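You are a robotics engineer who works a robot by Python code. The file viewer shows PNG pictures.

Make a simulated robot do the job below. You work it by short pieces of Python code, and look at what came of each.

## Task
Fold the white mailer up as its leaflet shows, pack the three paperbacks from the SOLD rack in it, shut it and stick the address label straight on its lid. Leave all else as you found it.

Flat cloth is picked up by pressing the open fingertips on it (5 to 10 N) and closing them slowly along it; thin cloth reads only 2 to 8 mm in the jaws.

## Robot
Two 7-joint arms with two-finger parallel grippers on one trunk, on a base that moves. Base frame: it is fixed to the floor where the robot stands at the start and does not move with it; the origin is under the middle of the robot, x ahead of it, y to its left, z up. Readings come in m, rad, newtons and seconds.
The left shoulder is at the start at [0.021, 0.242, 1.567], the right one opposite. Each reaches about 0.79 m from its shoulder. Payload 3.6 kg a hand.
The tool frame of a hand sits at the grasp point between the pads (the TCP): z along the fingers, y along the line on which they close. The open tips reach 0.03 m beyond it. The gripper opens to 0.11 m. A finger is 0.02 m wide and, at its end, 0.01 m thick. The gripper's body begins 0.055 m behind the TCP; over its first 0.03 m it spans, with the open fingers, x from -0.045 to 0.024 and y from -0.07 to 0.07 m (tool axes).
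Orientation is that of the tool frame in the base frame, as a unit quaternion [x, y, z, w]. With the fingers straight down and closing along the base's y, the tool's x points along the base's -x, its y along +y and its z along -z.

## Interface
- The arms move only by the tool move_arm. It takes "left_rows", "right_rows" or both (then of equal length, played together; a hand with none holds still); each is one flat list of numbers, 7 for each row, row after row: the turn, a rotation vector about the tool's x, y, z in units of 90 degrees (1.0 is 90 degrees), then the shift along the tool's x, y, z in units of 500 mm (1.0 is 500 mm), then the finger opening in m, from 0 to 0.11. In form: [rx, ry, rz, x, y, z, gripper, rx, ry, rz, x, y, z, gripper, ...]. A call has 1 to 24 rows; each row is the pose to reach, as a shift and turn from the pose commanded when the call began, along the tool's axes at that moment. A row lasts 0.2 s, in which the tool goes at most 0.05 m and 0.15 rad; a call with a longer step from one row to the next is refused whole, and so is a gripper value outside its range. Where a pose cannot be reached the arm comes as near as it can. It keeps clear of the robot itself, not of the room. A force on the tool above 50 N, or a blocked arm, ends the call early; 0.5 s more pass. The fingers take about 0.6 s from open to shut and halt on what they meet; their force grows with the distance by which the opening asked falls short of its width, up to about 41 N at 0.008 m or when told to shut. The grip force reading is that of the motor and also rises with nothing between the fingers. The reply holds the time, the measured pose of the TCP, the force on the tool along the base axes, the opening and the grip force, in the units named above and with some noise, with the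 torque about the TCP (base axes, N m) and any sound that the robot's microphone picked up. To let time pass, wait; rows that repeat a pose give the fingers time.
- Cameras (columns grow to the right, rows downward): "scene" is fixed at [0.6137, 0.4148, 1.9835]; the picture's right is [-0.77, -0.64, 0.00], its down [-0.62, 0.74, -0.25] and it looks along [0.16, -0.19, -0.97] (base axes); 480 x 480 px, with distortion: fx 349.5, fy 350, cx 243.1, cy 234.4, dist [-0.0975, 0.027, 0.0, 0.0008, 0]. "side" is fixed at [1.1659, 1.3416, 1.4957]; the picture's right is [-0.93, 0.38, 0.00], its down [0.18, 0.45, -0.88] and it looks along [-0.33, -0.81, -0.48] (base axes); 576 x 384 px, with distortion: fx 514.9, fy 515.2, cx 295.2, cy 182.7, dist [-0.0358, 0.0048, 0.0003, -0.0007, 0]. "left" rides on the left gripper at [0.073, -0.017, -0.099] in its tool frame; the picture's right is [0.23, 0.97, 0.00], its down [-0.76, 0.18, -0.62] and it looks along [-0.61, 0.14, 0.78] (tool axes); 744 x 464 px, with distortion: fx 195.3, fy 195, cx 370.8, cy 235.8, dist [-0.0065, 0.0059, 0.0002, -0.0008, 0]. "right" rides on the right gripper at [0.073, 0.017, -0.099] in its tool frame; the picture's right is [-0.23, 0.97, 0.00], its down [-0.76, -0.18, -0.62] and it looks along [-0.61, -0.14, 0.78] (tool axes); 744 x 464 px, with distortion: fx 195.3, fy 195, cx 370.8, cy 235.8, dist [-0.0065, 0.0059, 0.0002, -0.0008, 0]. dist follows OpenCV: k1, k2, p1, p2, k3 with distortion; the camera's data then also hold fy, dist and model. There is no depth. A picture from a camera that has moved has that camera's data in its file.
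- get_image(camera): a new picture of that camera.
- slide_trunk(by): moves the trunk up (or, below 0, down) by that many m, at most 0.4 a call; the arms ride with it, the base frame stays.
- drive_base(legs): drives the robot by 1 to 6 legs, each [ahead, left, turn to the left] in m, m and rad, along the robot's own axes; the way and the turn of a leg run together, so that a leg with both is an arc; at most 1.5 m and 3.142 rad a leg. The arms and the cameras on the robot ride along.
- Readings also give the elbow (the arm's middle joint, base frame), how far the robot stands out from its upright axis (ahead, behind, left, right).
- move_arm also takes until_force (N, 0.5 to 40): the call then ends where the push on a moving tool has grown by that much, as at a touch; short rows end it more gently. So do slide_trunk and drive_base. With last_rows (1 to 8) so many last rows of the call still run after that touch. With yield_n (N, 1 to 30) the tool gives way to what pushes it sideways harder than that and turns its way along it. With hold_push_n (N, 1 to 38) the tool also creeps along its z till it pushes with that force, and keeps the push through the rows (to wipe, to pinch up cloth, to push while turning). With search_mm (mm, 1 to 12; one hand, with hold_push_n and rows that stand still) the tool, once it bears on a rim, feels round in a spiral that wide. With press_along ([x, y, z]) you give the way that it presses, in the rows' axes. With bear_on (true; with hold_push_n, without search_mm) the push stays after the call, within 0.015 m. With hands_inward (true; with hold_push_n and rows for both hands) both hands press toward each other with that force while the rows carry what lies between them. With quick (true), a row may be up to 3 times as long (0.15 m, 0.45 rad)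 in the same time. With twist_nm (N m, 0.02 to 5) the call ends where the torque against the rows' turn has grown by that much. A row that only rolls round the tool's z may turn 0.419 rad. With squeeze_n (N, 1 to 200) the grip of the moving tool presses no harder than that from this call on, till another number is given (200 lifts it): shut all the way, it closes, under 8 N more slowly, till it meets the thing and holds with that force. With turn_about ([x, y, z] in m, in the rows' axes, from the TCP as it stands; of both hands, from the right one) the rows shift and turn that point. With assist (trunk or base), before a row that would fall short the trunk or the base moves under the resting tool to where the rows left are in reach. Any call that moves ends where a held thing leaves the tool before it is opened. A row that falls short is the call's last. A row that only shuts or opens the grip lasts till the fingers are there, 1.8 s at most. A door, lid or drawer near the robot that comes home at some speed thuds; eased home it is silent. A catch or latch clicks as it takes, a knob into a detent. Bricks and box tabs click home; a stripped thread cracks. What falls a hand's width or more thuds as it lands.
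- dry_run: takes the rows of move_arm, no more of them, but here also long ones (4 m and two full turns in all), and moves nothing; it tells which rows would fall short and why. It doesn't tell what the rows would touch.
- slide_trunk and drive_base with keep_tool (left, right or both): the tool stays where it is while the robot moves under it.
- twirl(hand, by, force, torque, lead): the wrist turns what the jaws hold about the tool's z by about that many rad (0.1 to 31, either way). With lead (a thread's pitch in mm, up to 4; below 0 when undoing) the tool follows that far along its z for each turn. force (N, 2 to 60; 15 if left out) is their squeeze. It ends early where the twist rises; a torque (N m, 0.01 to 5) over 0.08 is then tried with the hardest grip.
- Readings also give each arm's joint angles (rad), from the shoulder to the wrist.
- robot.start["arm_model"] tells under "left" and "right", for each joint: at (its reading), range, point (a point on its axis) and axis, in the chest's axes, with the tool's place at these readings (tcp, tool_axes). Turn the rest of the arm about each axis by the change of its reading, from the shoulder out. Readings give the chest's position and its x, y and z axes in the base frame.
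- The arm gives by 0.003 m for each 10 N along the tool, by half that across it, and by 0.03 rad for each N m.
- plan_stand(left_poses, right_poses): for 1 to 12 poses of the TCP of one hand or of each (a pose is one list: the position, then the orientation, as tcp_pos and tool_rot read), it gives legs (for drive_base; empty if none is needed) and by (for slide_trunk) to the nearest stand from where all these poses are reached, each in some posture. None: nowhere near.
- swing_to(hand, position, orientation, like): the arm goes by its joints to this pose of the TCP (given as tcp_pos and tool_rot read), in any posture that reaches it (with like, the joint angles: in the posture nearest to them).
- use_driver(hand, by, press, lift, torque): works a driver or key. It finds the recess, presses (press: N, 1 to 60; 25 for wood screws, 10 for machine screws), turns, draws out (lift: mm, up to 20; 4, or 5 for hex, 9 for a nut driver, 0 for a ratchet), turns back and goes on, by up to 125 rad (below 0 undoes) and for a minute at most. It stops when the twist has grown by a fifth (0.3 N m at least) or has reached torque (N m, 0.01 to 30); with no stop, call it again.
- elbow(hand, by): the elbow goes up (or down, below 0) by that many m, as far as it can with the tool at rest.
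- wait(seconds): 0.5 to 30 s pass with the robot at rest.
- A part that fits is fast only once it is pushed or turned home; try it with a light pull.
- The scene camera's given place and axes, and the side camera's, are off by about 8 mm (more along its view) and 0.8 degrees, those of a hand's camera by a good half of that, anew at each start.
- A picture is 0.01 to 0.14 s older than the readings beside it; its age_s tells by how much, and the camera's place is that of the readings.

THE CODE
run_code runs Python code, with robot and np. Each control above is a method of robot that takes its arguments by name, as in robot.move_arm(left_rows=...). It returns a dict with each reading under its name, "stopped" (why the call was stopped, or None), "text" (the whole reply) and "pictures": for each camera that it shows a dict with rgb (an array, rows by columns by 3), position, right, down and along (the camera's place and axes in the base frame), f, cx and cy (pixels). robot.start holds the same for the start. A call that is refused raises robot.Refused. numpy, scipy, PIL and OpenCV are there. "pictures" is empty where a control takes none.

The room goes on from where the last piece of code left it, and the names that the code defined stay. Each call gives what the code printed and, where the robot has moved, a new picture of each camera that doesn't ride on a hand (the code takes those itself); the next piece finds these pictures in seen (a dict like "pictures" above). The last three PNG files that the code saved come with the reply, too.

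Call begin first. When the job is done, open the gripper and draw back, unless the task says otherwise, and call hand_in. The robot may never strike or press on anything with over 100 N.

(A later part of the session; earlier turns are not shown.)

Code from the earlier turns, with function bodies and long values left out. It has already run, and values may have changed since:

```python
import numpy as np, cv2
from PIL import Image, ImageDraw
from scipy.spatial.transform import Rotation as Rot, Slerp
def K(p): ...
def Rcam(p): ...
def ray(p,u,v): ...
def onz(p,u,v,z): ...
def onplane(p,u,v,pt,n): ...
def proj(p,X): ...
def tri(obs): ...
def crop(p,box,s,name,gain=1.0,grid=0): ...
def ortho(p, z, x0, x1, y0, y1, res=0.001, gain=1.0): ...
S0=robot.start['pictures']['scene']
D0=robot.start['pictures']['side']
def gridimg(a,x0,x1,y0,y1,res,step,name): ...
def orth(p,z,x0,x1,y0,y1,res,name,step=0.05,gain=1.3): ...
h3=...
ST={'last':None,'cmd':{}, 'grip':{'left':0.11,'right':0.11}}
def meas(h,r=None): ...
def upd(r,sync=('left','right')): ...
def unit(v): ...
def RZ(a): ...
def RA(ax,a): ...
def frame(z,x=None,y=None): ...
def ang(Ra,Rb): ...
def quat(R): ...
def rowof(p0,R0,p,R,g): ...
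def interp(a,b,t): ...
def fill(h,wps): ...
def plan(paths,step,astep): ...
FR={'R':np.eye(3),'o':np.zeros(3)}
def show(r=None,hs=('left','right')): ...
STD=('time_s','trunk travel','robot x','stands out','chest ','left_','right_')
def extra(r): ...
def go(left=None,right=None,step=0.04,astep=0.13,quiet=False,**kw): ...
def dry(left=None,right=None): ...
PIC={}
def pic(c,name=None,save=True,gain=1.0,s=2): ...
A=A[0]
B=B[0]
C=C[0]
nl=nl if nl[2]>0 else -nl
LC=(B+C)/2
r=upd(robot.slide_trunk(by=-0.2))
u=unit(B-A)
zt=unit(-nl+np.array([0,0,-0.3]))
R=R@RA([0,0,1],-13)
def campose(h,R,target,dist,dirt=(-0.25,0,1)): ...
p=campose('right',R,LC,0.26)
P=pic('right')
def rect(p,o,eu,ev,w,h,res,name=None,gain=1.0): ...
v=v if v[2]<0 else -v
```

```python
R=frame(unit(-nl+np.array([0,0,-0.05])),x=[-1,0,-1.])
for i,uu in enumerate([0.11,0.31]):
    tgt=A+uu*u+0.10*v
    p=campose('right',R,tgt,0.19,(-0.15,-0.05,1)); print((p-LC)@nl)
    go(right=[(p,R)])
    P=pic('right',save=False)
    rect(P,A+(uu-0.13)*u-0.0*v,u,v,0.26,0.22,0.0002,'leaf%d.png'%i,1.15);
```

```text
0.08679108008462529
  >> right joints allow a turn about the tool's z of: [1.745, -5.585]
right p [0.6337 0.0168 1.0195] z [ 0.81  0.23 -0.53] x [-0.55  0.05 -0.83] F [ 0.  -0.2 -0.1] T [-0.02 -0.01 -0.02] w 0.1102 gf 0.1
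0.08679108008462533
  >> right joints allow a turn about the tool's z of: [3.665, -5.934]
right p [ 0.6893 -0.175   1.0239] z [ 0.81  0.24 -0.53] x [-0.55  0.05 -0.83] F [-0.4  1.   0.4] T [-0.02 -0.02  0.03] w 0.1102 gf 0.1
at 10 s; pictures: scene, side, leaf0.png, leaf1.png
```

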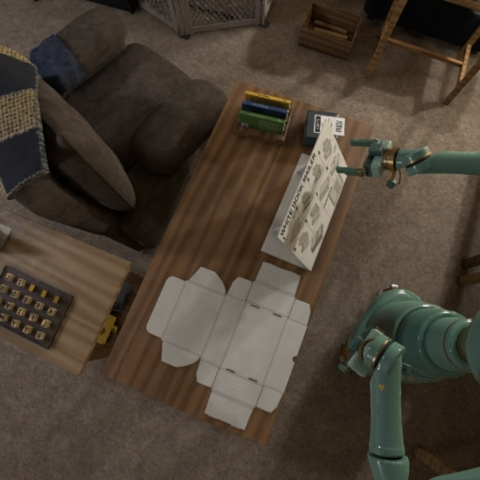

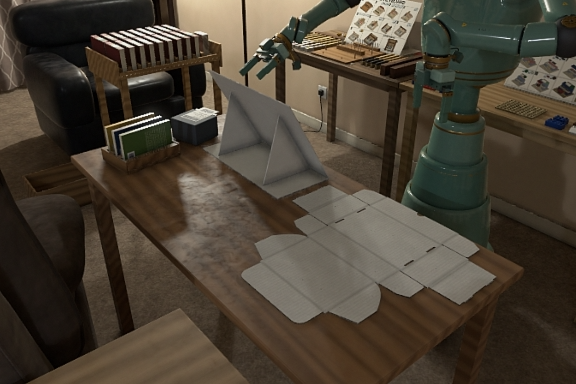

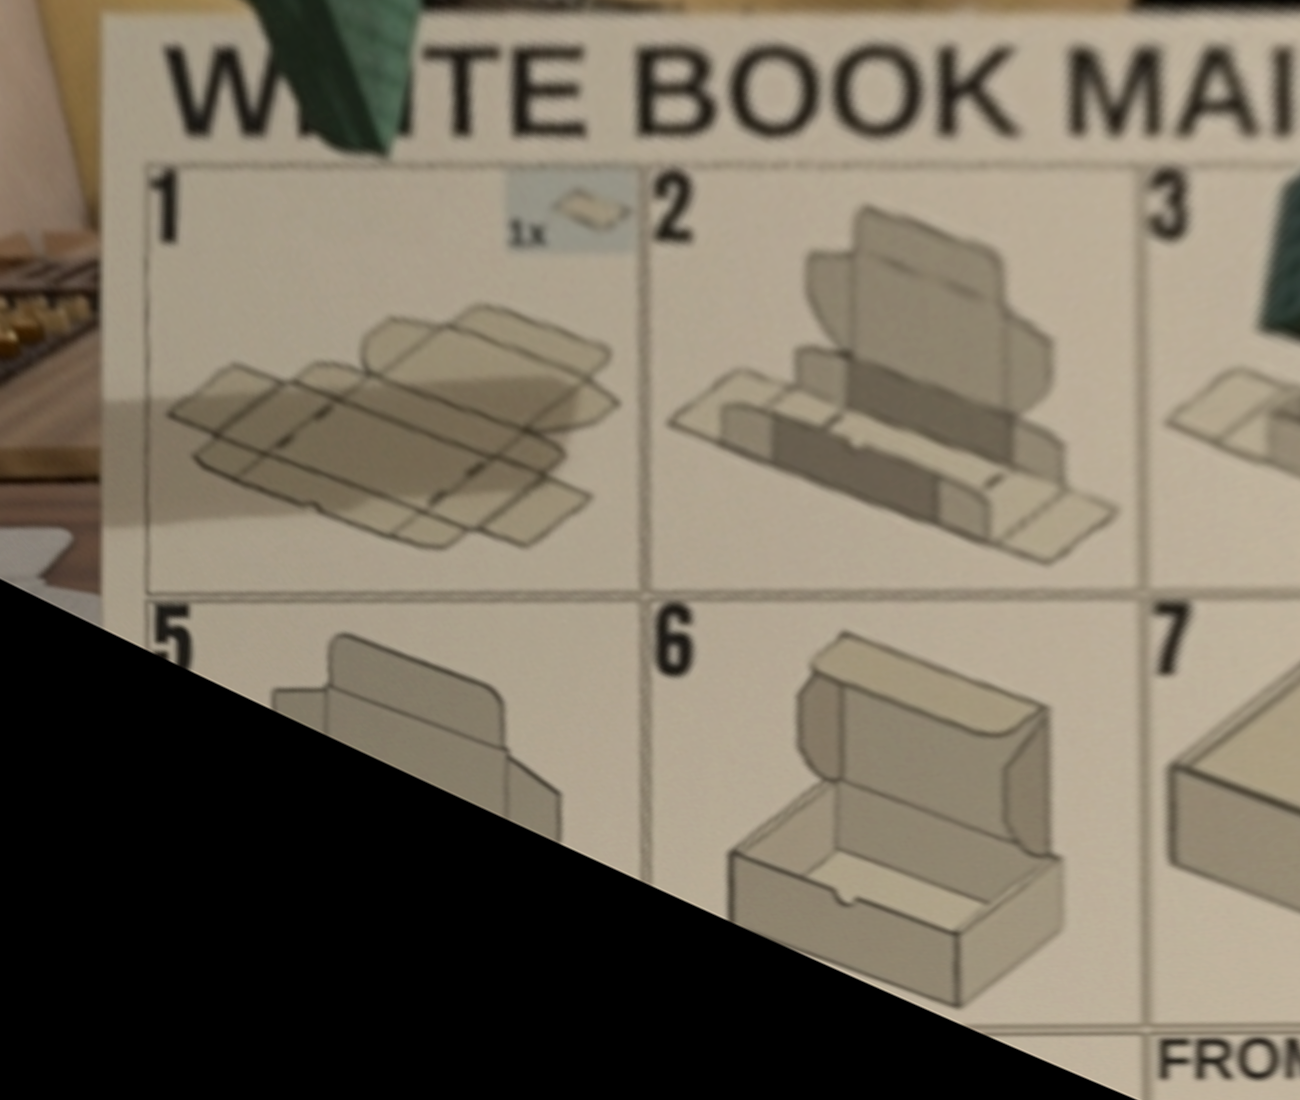

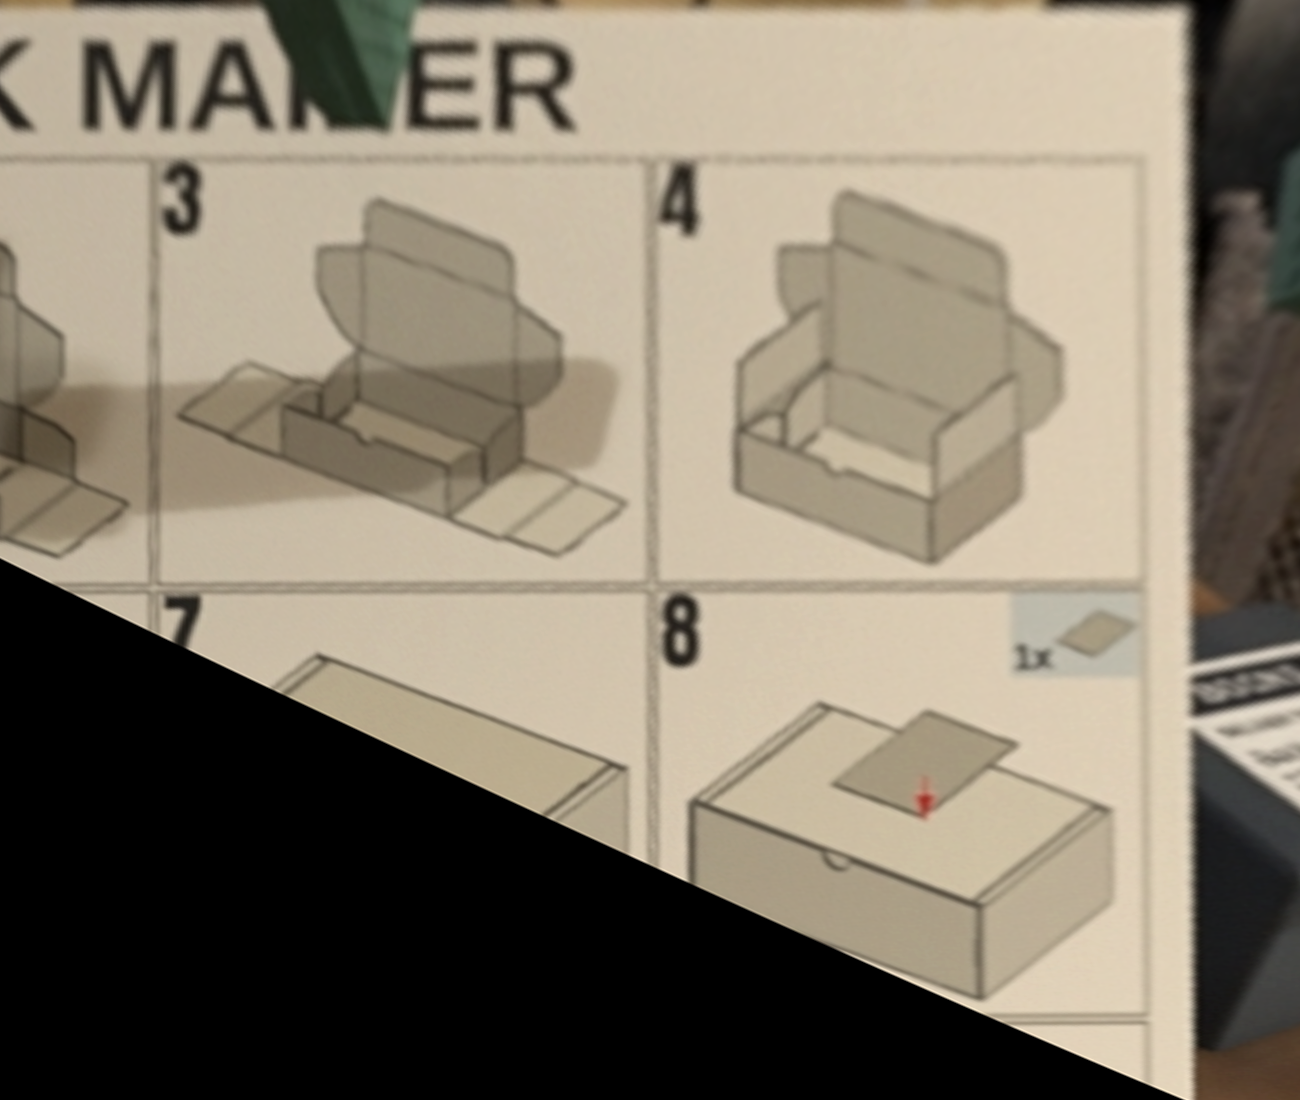

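```python
Rd=RZ(18)@np.diag([-1.,1,-1])
R=frame(RZ(-5)@np.array([0.75,0,-0.66]),x=[-1,0,-1.])
dry(right=[([0.62,-0.38,1.08],R),([0.74,-0.40,1.02],R)])
go(right=[([0.62,-0.19,1.07],None),([0.60,-0.38,1.06],R),([0.72,-0.42,1.0],R)])
P=pic('right','rk1')
```

```text
dry: right hand would fall short: row 2 (row 2: the arm is stretched; short by 0.02 m and 0.0 rad; the last pose is in reach with the trunk moved by -0.15 m; with assist the robot looks for a place from which the rows are in reach)
  >> right hand out of reach, approached as far as the arm can: row 12 (row 12: the arm is stretched; short by 0.016 m and 0.0 rad) | right joints allow a turn about the tool's z of: [2.967, -2.967]
  off right 0.0156 0.006
right p [ 0.7066 -0.4159  1.0068] z [ 0.75 -0.06 -0.66] x [-0.66  0.   -0.75] F [0.5 0.4 0.6] T [ 0.02  0.03 -0.01] w 0.1102 gf 0.1
at 13 s; pictures: scene, side, rk1.png
```

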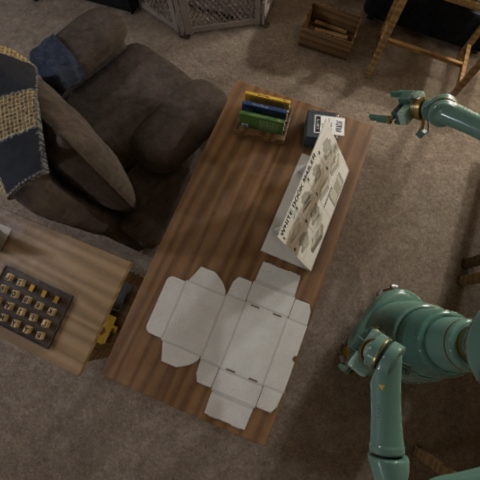

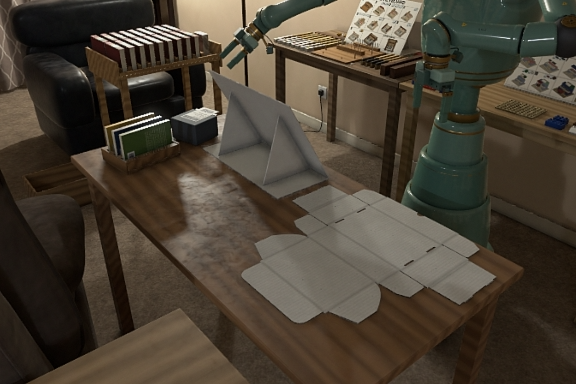

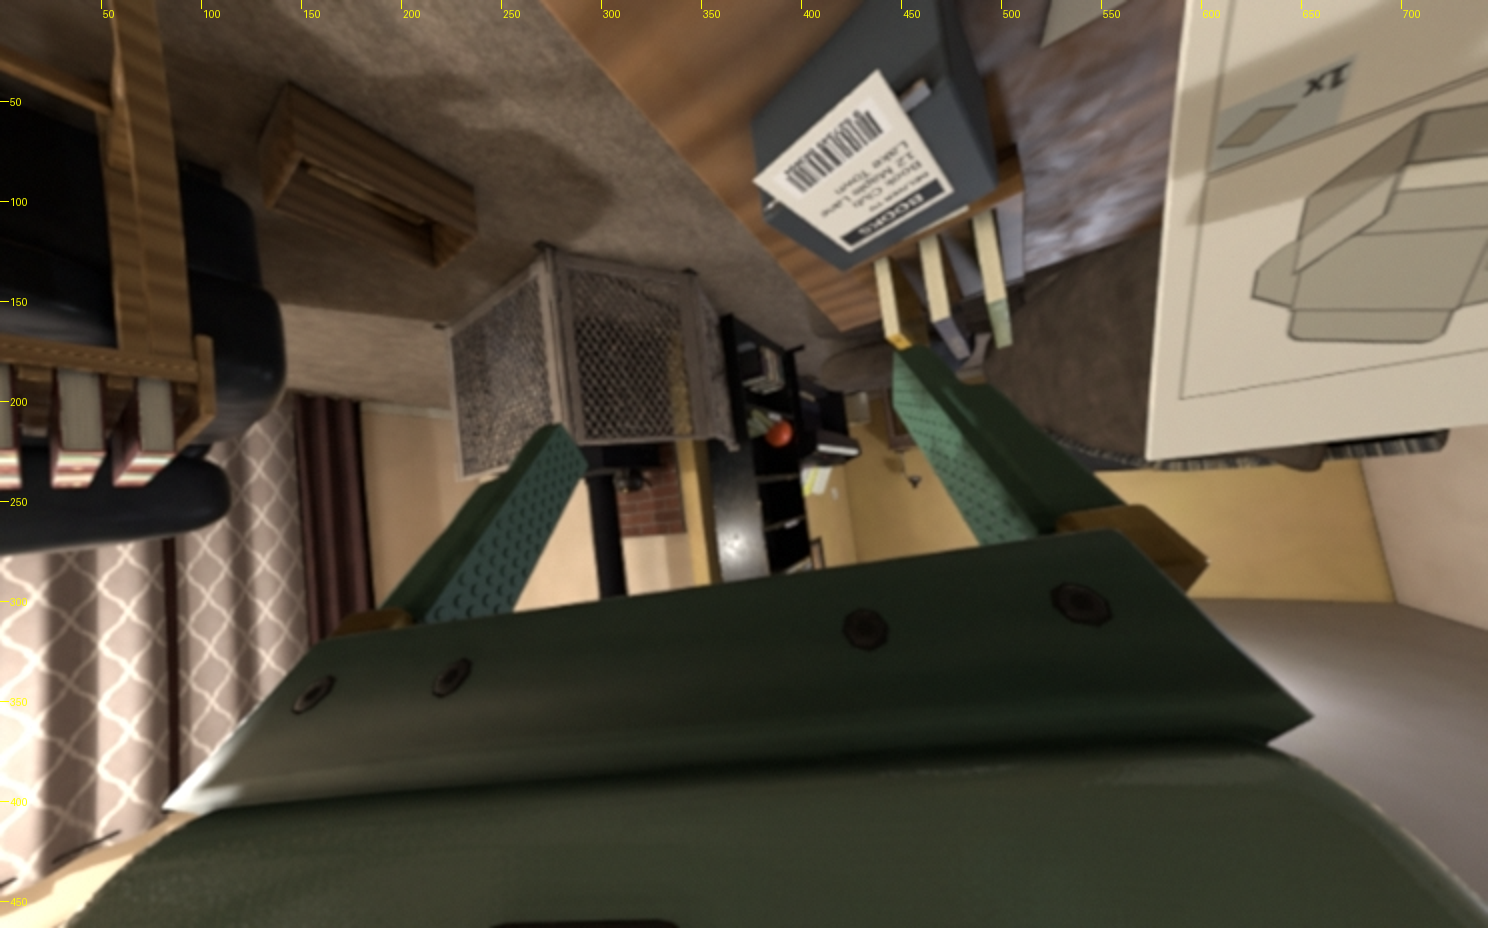

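```python
R0d=np.diag([-1.,1,-1])
go(right=[([0.58,-0.38,1.10],None),([0.36,-0.24,1.12],R0d)],left=[([0.35,0.26,1.08],None),([0.36,0.22,1.12],R0d)])
print(ST['last']['text'])
x,y,th=ST['last']['robot x, y, heading']
r=upd(robot.drive_base(legs=[[0.0,0.20,0.0],[0,0,np.radians(18)]])); print(r['text'])
```

```text
>> left joints allow a turn about the tool's z of: [5.236, -1.222] | right joints allow a turn about the tool's z of: [1.222, -5.236]
left p [0.3592 0.2194 1.117 ] z [ 0. -0. -1.] x [-1.  0.  0.] F [-0.5  0.4  0.5] T [ 0.04 -0.02  0.02] w 0.11 gf 0.0
right p [ 0.3616 -0.2385  1.1214] z [-0. -0. -1.] x [-1. -0.  0.] F [ 0.8  1.4 -0.5] T [-0.01  0.04 -0.02] w 0.1102 gf 0.1
time_s: 16.6
left_tcp_pos: [0.3592, 0.2194, 1.117]
left_tool_rot: [0.0, 1.0, -0.001, 0.0]
left_force: [-0.5, 0.4, 0.5]
left_ft_torque: [0.04, -0.02, 0.02]
left_grip_width: 0.11
left_gripper_force: 0.0
left_joint angles: [1.065, 0.904, -1.138, 2.173, 2.056, -2.173, 1.932]
left_elbow: [0.2197, 0.4717, 1.2658]
right_tcp_pos: [0.3616, -0.2385, 1.1214]
right_tool_rot: [-0.001, 1.0, -0.002, -0.001]
right_force: [0.8, 1.4, -0.5]
right_ft_torque: [-0.01, 0.04, -0.02]
right_grip_width: 0.1102
right_gripper_force: 0.1
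right_joint angles: [1.361, 1.005, -1.471, 2.164, 2.007, -1.892, 1.761]
right_elbow: [0.218, -0.4892, 1.3223]
left joints allow a turn about the tool's z of: [5.236, -1.222]
right joints allow a turn about the tool's z of: [1.222, -5.236]
trunk travel left (down, up): [-0.48, 0.283]
robot x, y, heading: [-0.0009, 0.0044, 0.0]
stands out: [0.417, 0.27, 0.542, 0.553]
chest position: [0.0138, -0.0002, 1.3656]
chest axes: [[0.9994, 0.0, -0.0354], [0.0, 1.0, 0.0001], [0.0354, -0.0001, 0.9994]]
time_s: 19.9
left_tcp_pos: [0.2759, 0.5222, 1.1173]
left_tool_rot: [-0.154, 0.988, -0.001, -0.001]
left_force: [0.4, 0.6, -0.2]
left_ft_torque: [-0.02, -0.02, 0.02]
left_grip_width: 0.11
left_gripper_force: 0.2
left_joint angles: [1.065, 0.904, -1.138, 2.173, 2.056, -2.173, 1.932]
left_elbow: [0.0679, 0.719, 1.2653]
right_tcp_pos: [0.4172, 0.0887, 1.1208]
right_tool_rot: [-0.154, 0.988, -0.001, -0.001]
right_force: [-0.6, -0.1, 0.6]
right_ft_torque: [-0.01, -0.02, 0.0]
right_grip_width: 0.1102
right_gripper_force: 0.0
right_joint angles: [1.361, 1.005, -1.471, 2.166, 2.007, -1.89, 1.761]
right_elbow: [0.3602, -0.1919, 1.3229]
trunk travel left (down, up): [-0.479, 0.284]
robot x, y, heading: [0.0008, 0.2011, 0.304]
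stands out: [0.417, 0.3, 0.542, 0.553]
chest position: [0.0125, 0.2087, 1.366]
chest axes: [[0.9521, 0.3036, -0.0354], [-0.3038, 0.9527, -0.0005], [0.0336, 0.0112, 0.9994]]
at 20 s; pictures: scene, side
```

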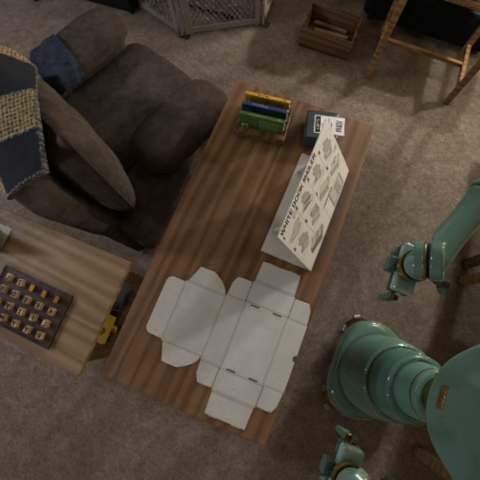

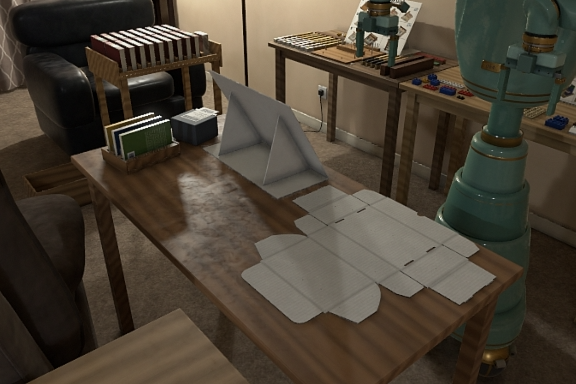

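```python
r=upd(robot.drive_base(legs=[[0.0,0.05,0.0],[0.13,0,0.008]])); print(r['robot x, y, heading'],r['chest position'],r['stopped']); extra(r)
FR['R']=RZ(18.0); FR['o']=np.array([0.55,0.435,0.75])
def W(p): return FR['o']+FR['R']@np.array(p,float)
def WD(d): return FR['R']@np.array(d,float)
def L(p): return FR['R'].T@(np.array(p,float)-FR['o'])
def WF(z,x=None,y=None): return FR['R']@frame(z,x,y)
show()
Rv=WF([-0.25,0,-1],x=[-1,0,0])
dry(left=[(W([0.03,0.13,0.17]),Rv)],right=[(W([0.0,-0.15,0.36]),Rv),(W([0.03,-0.13,0.17]),Rv)])
```

```text
[0.1084, 0.2944, 0.324] [0.1169, 0.2953, 1.3659] None
left p [-0.1095  0.2221  0.3674] z [ 0.  0. -1.] x [-1.   -0.01  0.  ] F [0.2 0.7 0. ] T [-0.01 -0.05  0.02] w 0.11 gf 0.0
right p [-0.105  -0.2336  0.3722] z [-0. -0. -1.] x [-1.   -0.01  0.  ] F [ 0.3  0.  -0.4] T [-0.   -0.04  0.02] w 0.1102 gf 0.1
Traceback (most recent call last):
  File "code10", line 10, in <module>
    dry(left=[(W([0.03,0.13,0.17]),Rv)],right=[(W([0.0,-0.15,0.36]),Rv),(W([0.03,-0.13,0.17]),Rv)])
    ~~~^^^^^^^^^^^^^^^^^^^^^^^^^^^^^^^^^^^^^^^^^^^^^^^^^^^^^^^^^^^^^^^^^^^^^^^^^^^^^^^^^^^^^^^^^^^^
Refused: give rows for one hand, or as many for the one as for the other
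at 23 s; pictures: scene, side
```

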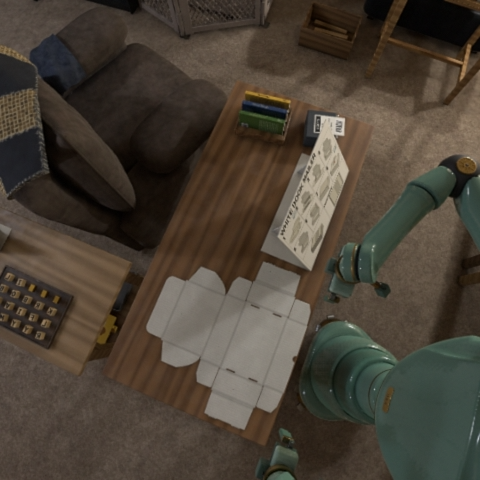

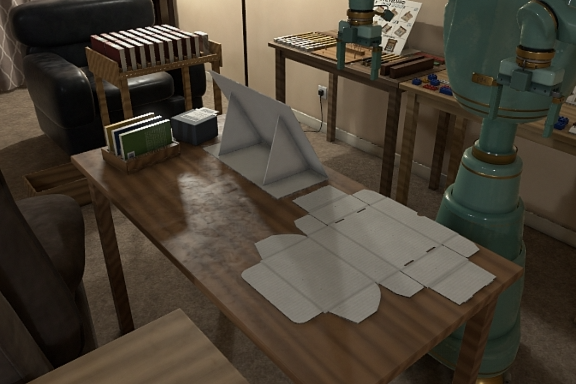

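```python
h4=r'''
def W(p): return FR['o']+FR['R']@np.array(p,float)
def WD(d): return FR['R']@np.array(d,float)
def L(p): return FR['R'].T@(np.array(p,float)-FR['o'])
def WF(z,x=None,y=None): return FR['R']@frame(z,x,y)
def rect(p,o,eu,ev,w,h,res,name=None,gain=1.0):
    us=np.arange(0,w,res); vs=np.arange(0,h,res); U,V=np.meshgrid(us,vs)
    X=np.array(o)+U.reshape(-1,1)*np.array(eu)+V.reshape(-1,1)*np.array(ev)
    uv=proj(p,X).reshape(U.shape+(2,)).astype(np.float32)
    c=(X-np.array(p['position']))@Rcam(p); bad=((c[:,2]<0.01)|(np.hypot(c[:,0],c[:,1])>2.6*c[:,2])).reshape(U.shape); uv[bad]=-10
    a=np.clip(cv2.remap(p['rgb'],uv[...,0],uv[...,1],cv2.INTER_CUBIC)*float(gain),0,255).astype(np.uint8)
    if name: Image.fromarray(a).save(name)
    return a
def top(p,z,x0,x1,y0,y1,res,name,step=0.05,gain=1.2):
    a=rect(p,W([x1,y1,z]),WD([0,-1,0]),WD([-1,0,0]),y1-y0,x1-x0,res,None,gain)
    if name: gridimg(a,x0,x1,y0,y1,res,step,name)
    return a
'''
open('helper.py','a').write(h4); exec(h4)
CAL=[]
def calshot(h):
    r=robot.wait(seconds=0.5); ST['last']=r
    P=pic(h,save=False); CAL.append((h,meas(h),P)); return P
go(left=[(W([0.0,0.05,0.25]),Rv)])
P=calshot('left'); crop(P,(0,0,744,464),2,'a.png',1,50); top(P,0.003,-0.2,0.42,-0.32,0.32,0.0005,'t1.png');
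```

```text
>> left joints allow a turn about the tool's z of: [4.538, -1.396]
left p [-0.0032  0.0517  0.2525] z [-0.24  0.   -0.97] x [-0.97 -0.    0.24] F [-0.9 -0.  -0.5] T [-0.03 -0.    0.  ] w 0.11 gf 0.0
at 25 s; pictures: scene, side, a.png, t1.png
```

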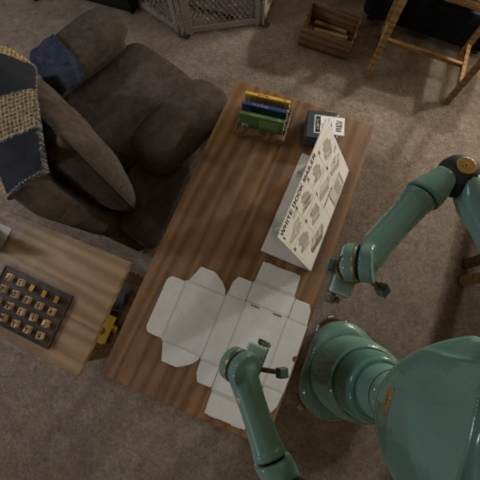

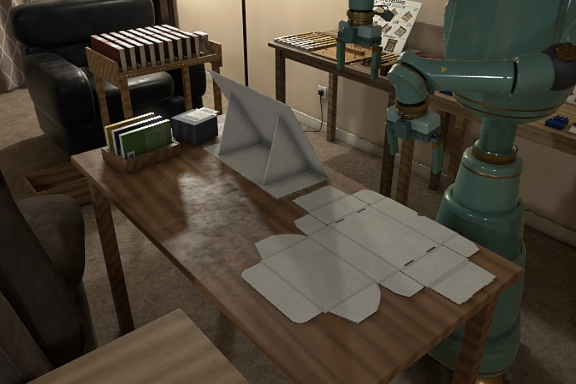

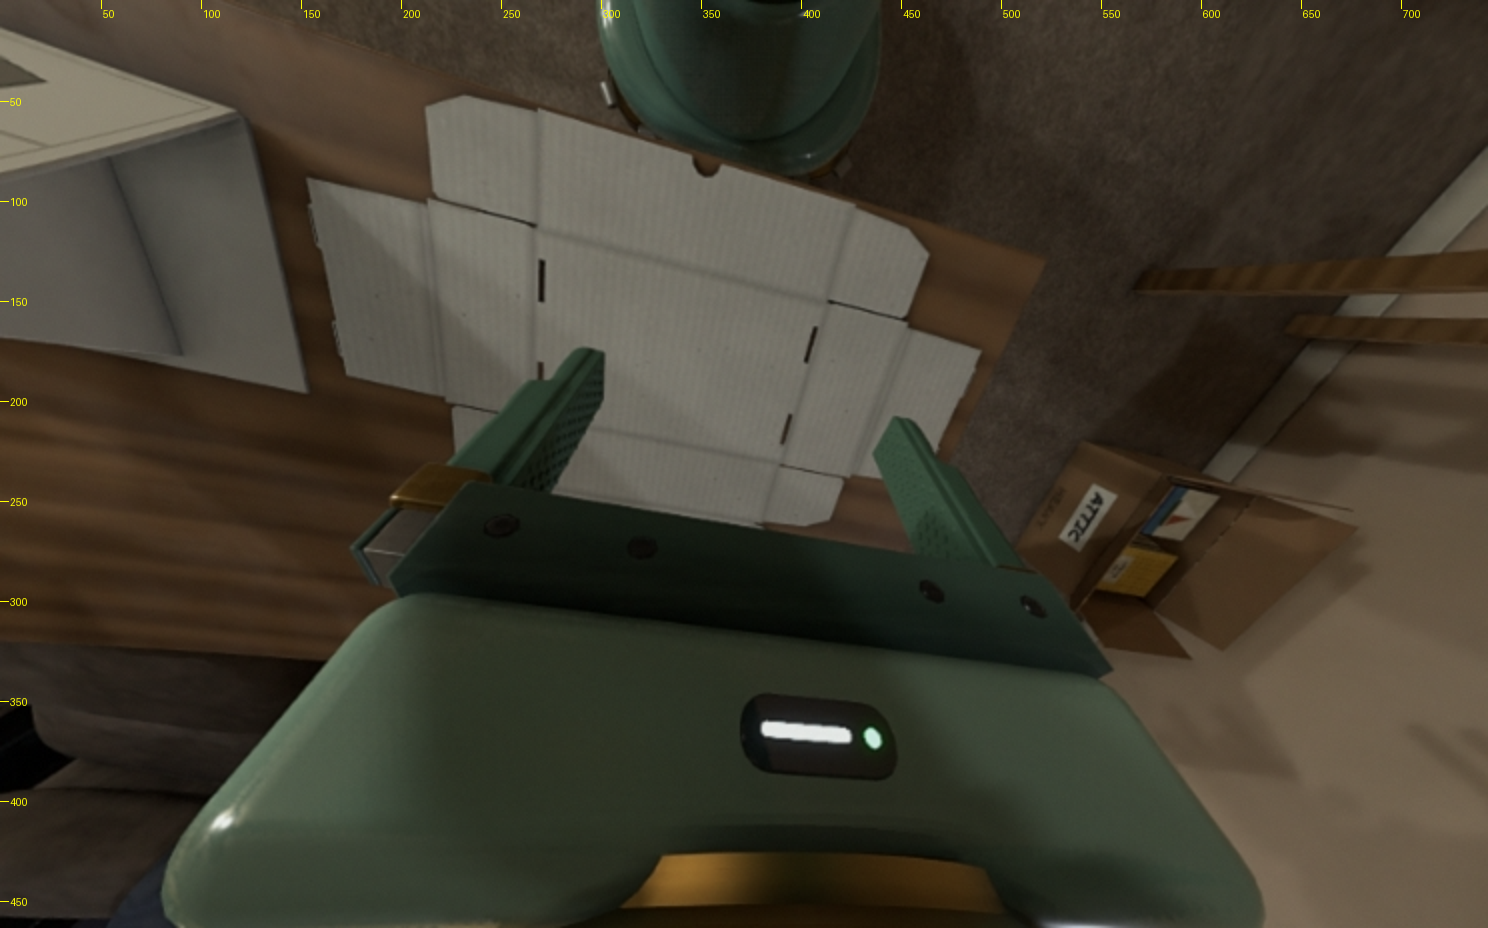

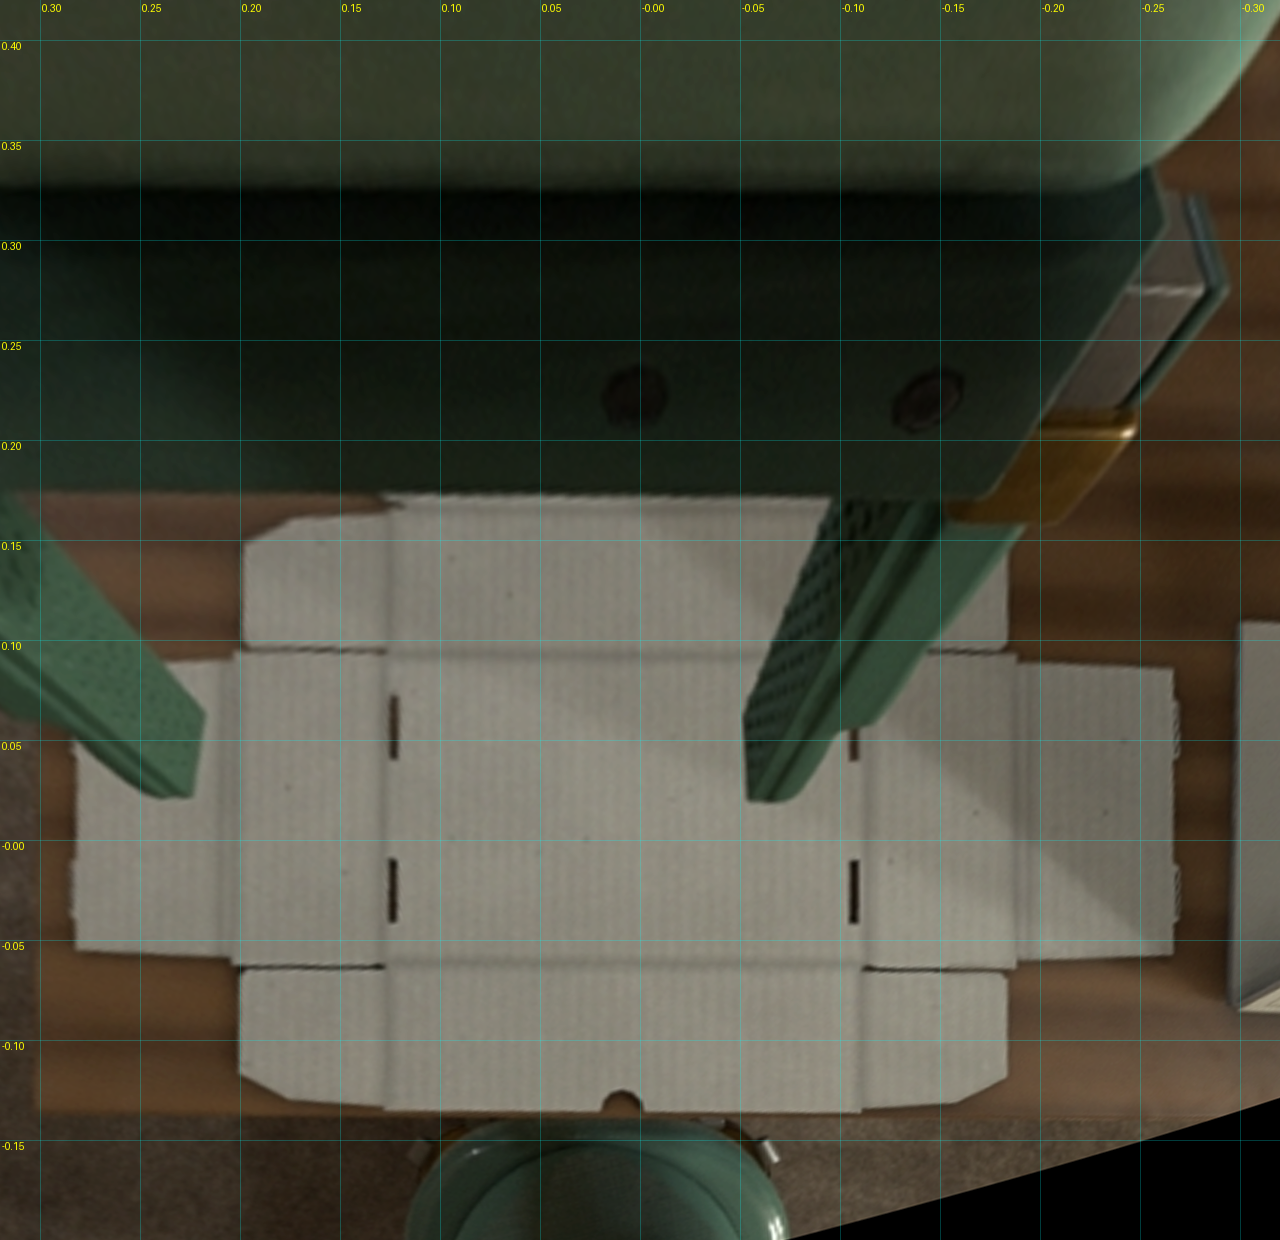

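```python
poses=[([0.02,0.12,0.10],WF([-0.25,0,-1],x=[-1,0,0])),
       ([0.0,0.10,0.16],WF([-0.15,0.1,-1],x=[-1,-1,0])),
       ([0.0,0.02,0.17],WF([-0.15,-0.1,-1],x=[-1,0.9,0])),
       ([0.17,0.03,0.22],WF([0.1,0,-1],x=[-1,0,0])),
       ([0.04,0.0,0.09],WF([-0.2,-0.1,-1],x=[-1,0.0,0]))]
for p,R in poses:
    go(left=[(W(p),R)]); calshot('left')
go(left=[(W([-0.08,0.28,0.25]),WF([0,0,-1],x=[-1,0,0]))])
poses=[([0.0,-0.05,0.28],WF([-0.25,0,-1],x=[-1,0,0])),
       ([0.02,-0.10,0.10],WF([-0.25,0,-1],x=[-1,0,0])),
       ([0.0,-0.08,0.16],WF([-0.15,-0.1,-1],x=[-1,1,0])),
       ([0.0,0.0,0.17],WF([-0.15,0.1,-1],x=[-1,-0.9,0])),
       ([0.17,0.0,0.22],WF([0.1,0,-1],x=[-1,0,0])),
       ([0.04,0.02,0.09],WF([-0.2,0.1,-1],x=[-1,0.0,0]))]
go(right=[(W([-0.1,-0.12,0.36]),None)])
for p,R in poses:
    go(right=[(W(p),R)]); calshot('right')
ims=[top(c[2],0.003,-0.2,0.42,-0.32,0.32,0.0013,None) for c in CAL]
Image.fromarray(np.vstack([np.hstack(ims[i*4:i*4+4]) for i in range(3)])).save('m.png')
```

```text
>> left hand out of reach, approached as far as the arm can: row 5 (row 5: the arm is stretched; short by 0.023 m and 0.0 rad) | left joints allow a turn about the tool's z of: [3.84, -2.269]
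  off left 0.022 0.007
left p [0.0185 0.1102 0.1196] z [-0.25 -0.   -0.97] x [-0.97  0.    0.25] F [ 0.4 -0.  -0.7] T [-0.02 -0.03  0.03] w 0.11 gf 0.0
  >> left joints allow a turn about the tool's z of: [5.061, -0.873]
left p [0.0013 0.101  0.1614] z [-0.14  0.1  -0.98] x [-0.7  -0.71  0.03] F [0.2 0.7 0. ] T [0.02 0.02 0.  ] w 0.11 gf 0.1
  >> left joints allow a turn about the tool's z of: [3.491, -2.443]
left p [0.     0.0198 0.1697] z [-0.15 -0.09 -0.98] x [-0.73  0.68  0.05] F [-0.4  0.9  0. ] T [ 0.02 -0.08  0.  ] w 0.11 gf 0.0
  >> left hand out of reach, approached as far as the arm can: row 3 (row 3: the arm is stretched; short by 0.006 m and 0.017 rad) | left joints allow a turn about the tool's z of: [3.491, -2.618]
  off left 0.0945 0.411
left p [0.0797 0.0254 0.1928] z [-0.02 -0.07 -1.  ] x [-0.93  0.38 -0.  ] F [ 0.1  1.2 -0.9] T [-0.01 -0.03 -0.03] w 0.11 gf 0.0
  >> left hand out of reach, approached as far as the arm can: row 1 (row 1: the arm is stretched; short by 0.023 m and 0.087 rad) | left joints allow a turn about the tool's z of: [3.491, -2.618]
  off left 0.1093 0.411
left p [0.0768 0.0259 0.1896] z [-0.02 -0.08 -1.  ] x [-0.93  0.37 -0.01] F [-0.1  0.  -0.2] T [-0.    0.03 -0.02] w 0.11 gf 0.2
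  >> left joints allow a turn about the tool's z of: [4.363, -1.571]
left p [-0.0838  0.2782  0.2496] z [ 0. -0. -1.] x [-1.  0. -0.] F [ 0.   0.  -1.1] T [-0.   -0.01 -0.01] w 0.11 gf 0.1
  >> right joints allow a turn about the tool's z of: [1.047, -5.411]
right p [-0.1001 -0.1212  0.3603] z [-0. -0. -1.] x [-1.   -0.01  0.  ] F [-1.  -0.7  0.2] T [ 0.01 -0.01 -0.03] w 0.1102 gf 0.0
  >> right joints allow a turn about the tool's z of: [1.92, -4.887]
right p [ 0.0003 -0.0502  0.2793] z [-0.24  0.   -0.97] x [-0.97  0.    0.24] F [-0.3 -0.   0.5] T [ 0.02 -0.06 -0.02] w 0.1102 gf 0.0
  >> right hand out of reach, approached as far as the arm can: row 5 (row 5: the arm is stretched; short by 0.023 m and 0.0 rad) | right joints allow a turn about the tool's z of: [2.269, -3.84]
  off right 0.0214 0.005
right p [ 0.0178 -0.0937  0.1203] z [-0.24  0.   -0.97] x [-0.97 -0.    0.24] F [ 0.2 -0.5 -0.2] T [-0.    0.03  0.01] w 0.1102 gf 0.0
  >> right joints allow a turn about the tool's z of: [0.873, -5.061]
right p [ 0.0012 -0.0799  0.1608] z [-0.15 -0.1  -0.98] x [-0.7   0.71  0.03] F [0.7 0.6 0.2] T [-0.01  0.   -0.02] w 0.1102 gf 0.1
  >> right joints allow a turn about the tool's z of: [2.443, -3.491]
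right p [-0.      0.0021  0.171 ] z [-0.15  0.09 -0.98] x [-0.73 -0.68  0.05] F [0.  0.  0.9] T [0.02 0.05 0.  ] w 0.1102 gf 0.0
  >> right hand out of reach, approached as far as the arm can: row 3 (row 3: the arm is stretched; short by 0.018 m and 0.07 rad) | right joints allow a turn about the tool's z of: [2.618, -3.491]
  off right 0.1075 0.464
right p [0.067  0.0015 0.1893] z [-0.04  0.08 -1.  ] x [-0.9  -0.43  0.  ] F [-0.5  0.7 -0.1] T [-0.06 -0.01  0.  ] w 0.1102 gf 0.1
  >> right hand out of reach, approached as far as the arm can: row 1 (row 1: the arm is stretched; short by 0.019 m and 0.087 rad) | right joints allow a turn about the tool's z of: [2.618, -3.491]
  off right 0.0981 0.435
right p [0.0637 0.0023 0.1835] z [-0.05  0.08 -1.  ] x [-0.92 -0.4   0.01] F [-0.1  0.6 -0.4] T [-0.03 -0.01  0.  ] w 0.1102 gf 0.0
at 54 s; pictures: scene, side, m.png
```

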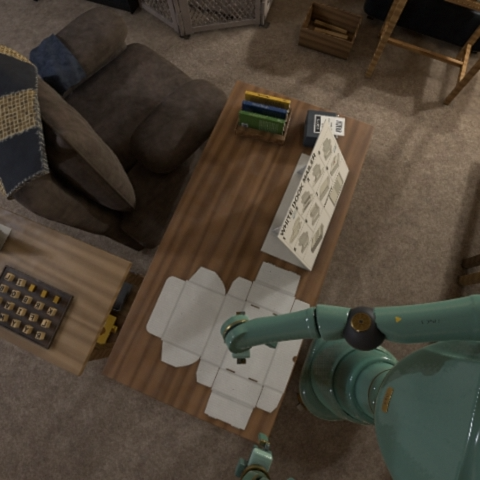

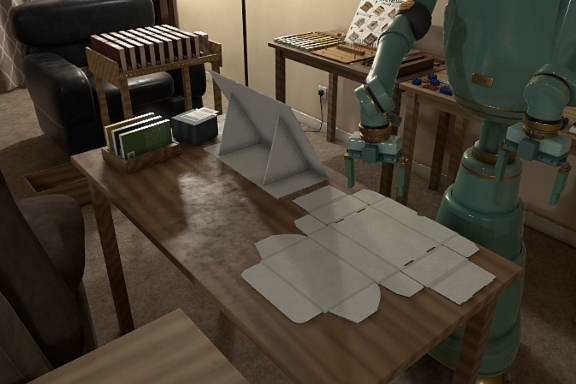

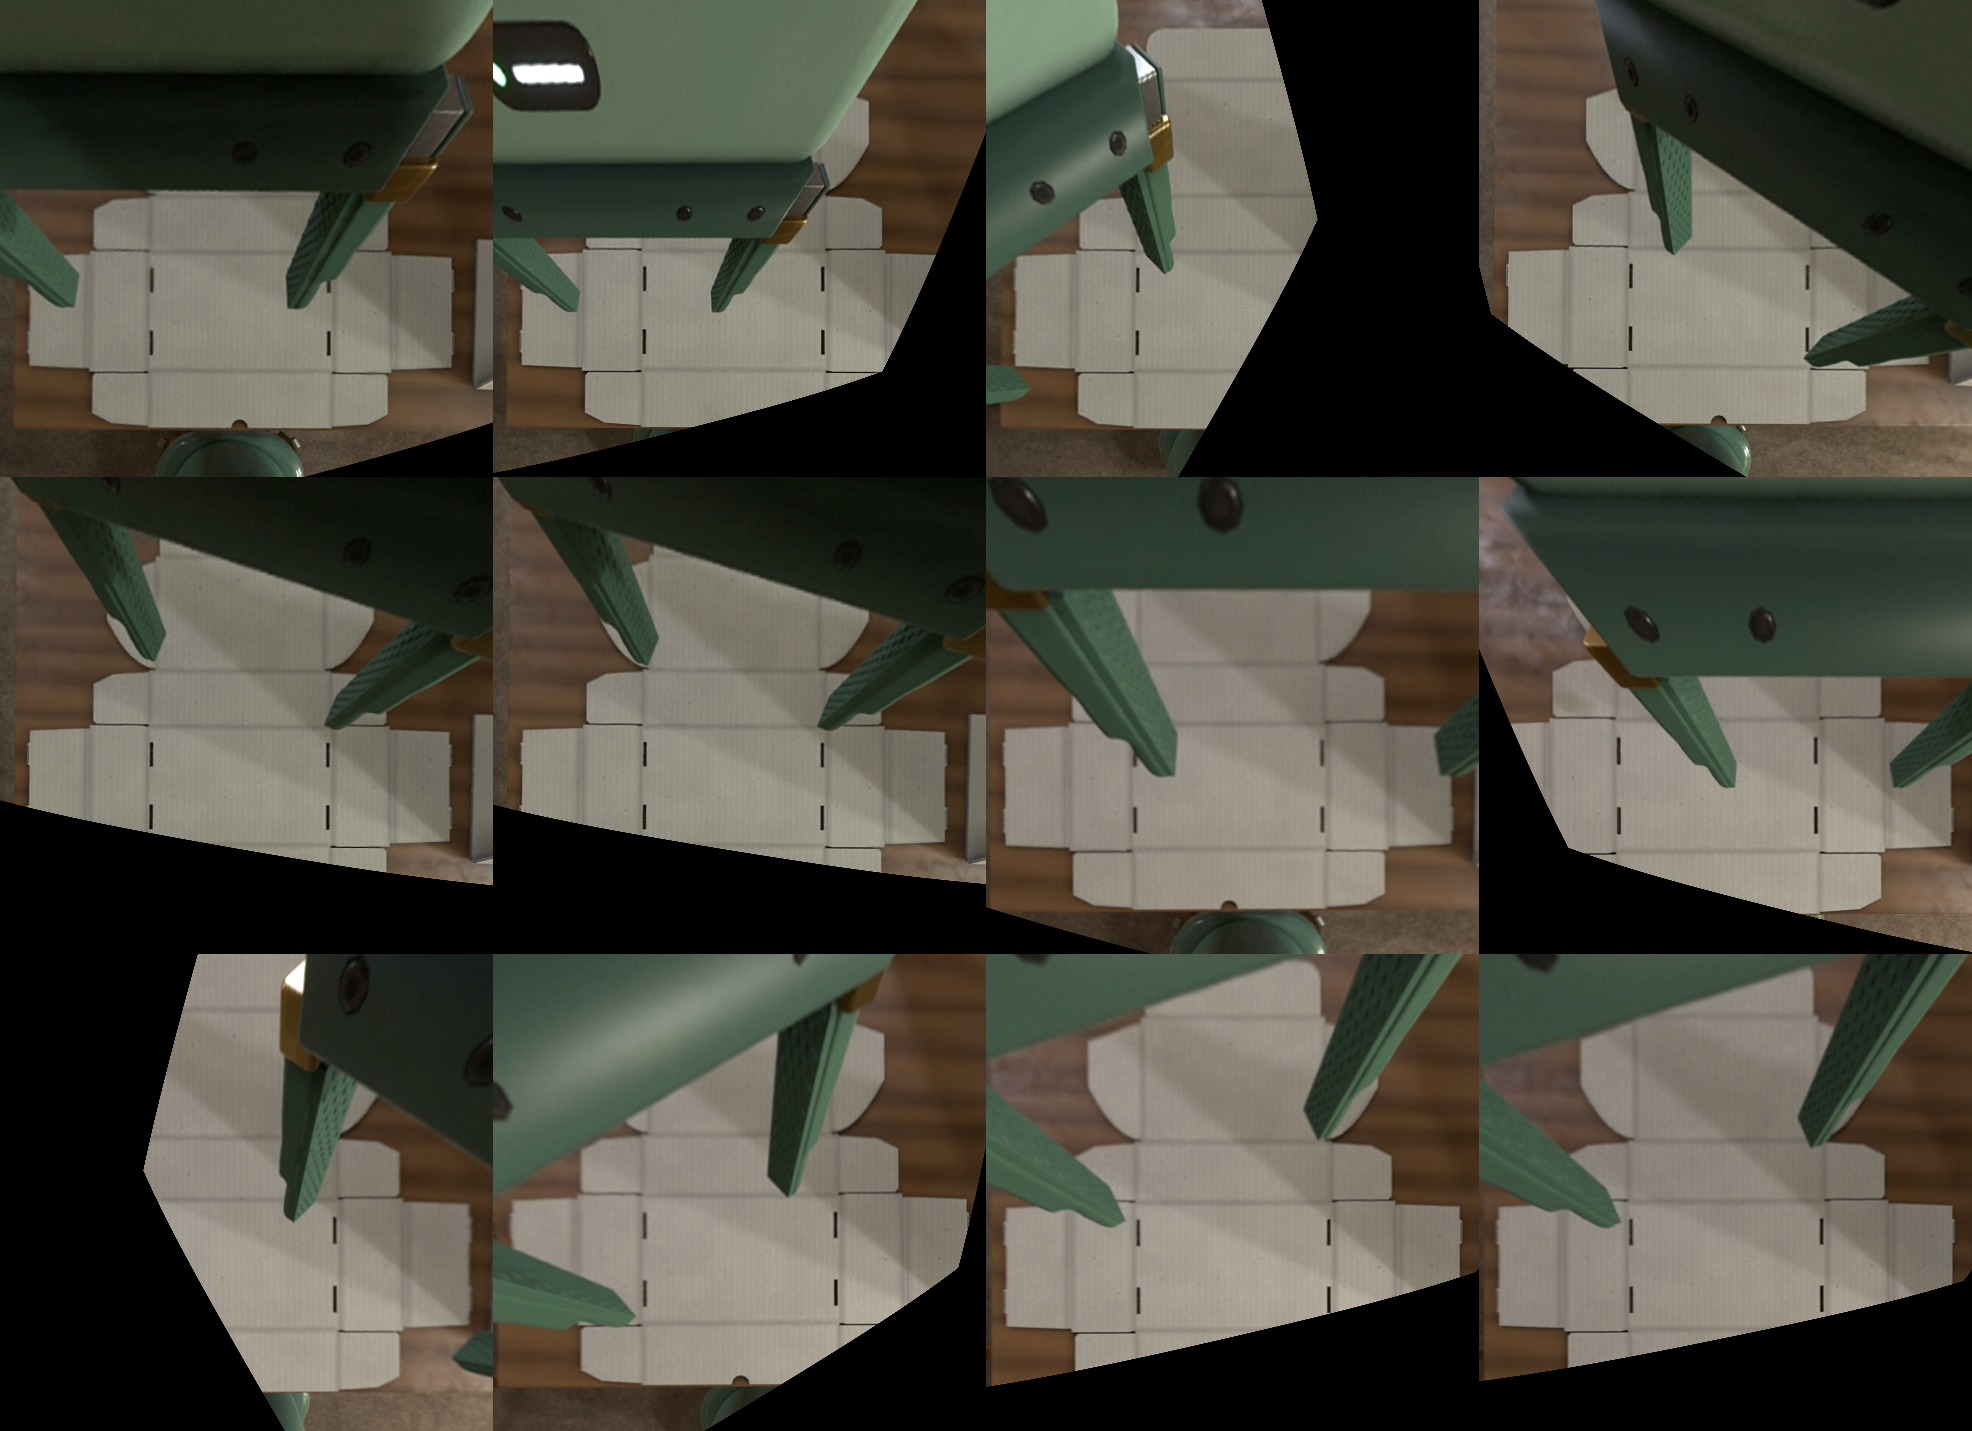

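```python
RD=WF([0,0,-1],x=[-1,0,0])
go(right=[(W([-0.02,-0.02,0.25]),None),(W([-0.06,-0.14,0.40]),RD,0.0)],left=[(None,None),(W([-0.08,0.24,0.40]),RD,0.0)])
r=upd(robot.slide_trunk(by=-0.18)); print(r['chest position'],r['chest axes'],r['stands out']); show()
go(right=[(W([0.015,-0.03,0.16]),RD),(W([0.015,-0.03,0.055]),RD)])
r=go(right=[(W([0.015,-0.03,0.02]),RD)],step=0.003,until_force=3)
print(r['stopped'])
r=robot.wait(seconds=0.6); show(r,['right'])
crop(pic('right',save=False),(150,0,600,330),3,'a.png',1,50);
```

```text
>> left joints allow a turn about the tool's z of: [5.236, -1.222] | right joints allow a turn about the tool's z of: [1.745, -5.411]
left p [-0.0799  0.2386  0.3989] z [-0.    0.01 -1.  ] x [-1.  0.  0.] F [ 0.2  0.3 -0.9] T [-0.02  0.02 -0.03] w 0.0 gf 31.7
right p [-0.0588 -0.1434  0.4002] z [ 0.01  0.01 -1.  ] x [-1.   -0.   -0.01] F [ 0.7 -0.1  0.1] T [-0.03 -0.03  0.  ] w 0.0 gf 32.2
[0.1569, 0.3086, 1.1831] [[0.9383, 0.3115, -0.1499], [-0.315, 0.9491, 0.0001], [0.1423, 0.0471, 0.9887]] [0.461, 0.306, 0.556, 0.488]
left p [-0.0793  0.2398  0.2214] z [ 0.    0.01 -1.  ] x [-1. -0. -0.] F [-0.3  1.1 -0.3] T [ 0.02 -0.03  0.02] w 0.0 gf 32.2
right p [-0.0603 -0.1412  0.2206] z [-0.    0.01 -1.  ] x [-1.  0.  0.] F [-0.2 -0.3 -0.4] T [-0.02 -0.02  0.02] w 0.0 gf 31.3
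  >> right joints allow a turn about the tool's z of: [1.396, -4.712]
right p [ 0.0174 -0.0304  0.0526] z [ 0.   -0.01 -1.  ] x [-1.  0. -0.] F [ 0.4 -0.7 -0.6] T [-0.03 -0.01 -0.06] w 0.0 gf 32.4
  >> right joints allow a turn about the tool's z of: [1.396, -4.712] | stopped in row 6 (right hand): the force on the tool changed by as much as was asked; the commanded pose now lies on the row's line, as far along as the tool got
right p [ 0.0158 -0.0295  0.0434] z [ 0.01 -0.   -1.  ] x [-1.    0.   -0.01] F [ 0.7 -0.8  1.3] T [ 0.03 -0.02  0.04] w 0.0 gf 32.1
stopped in row 6 (right hand): the force on the tool changed by as much as was asked; the commanded pose now lies on the row's line, as far along as the tool got
right p [ 0.0156 -0.0296  0.0434] z [ 0.01 -0.   -1.  ] x [-1.    0.   -0.01] F [1.9 0.  1.7] T [-0.01 -0.02 -0.04] w 0.0 gf 31.4
at 63 s; pictures: scene, side, a.png
```

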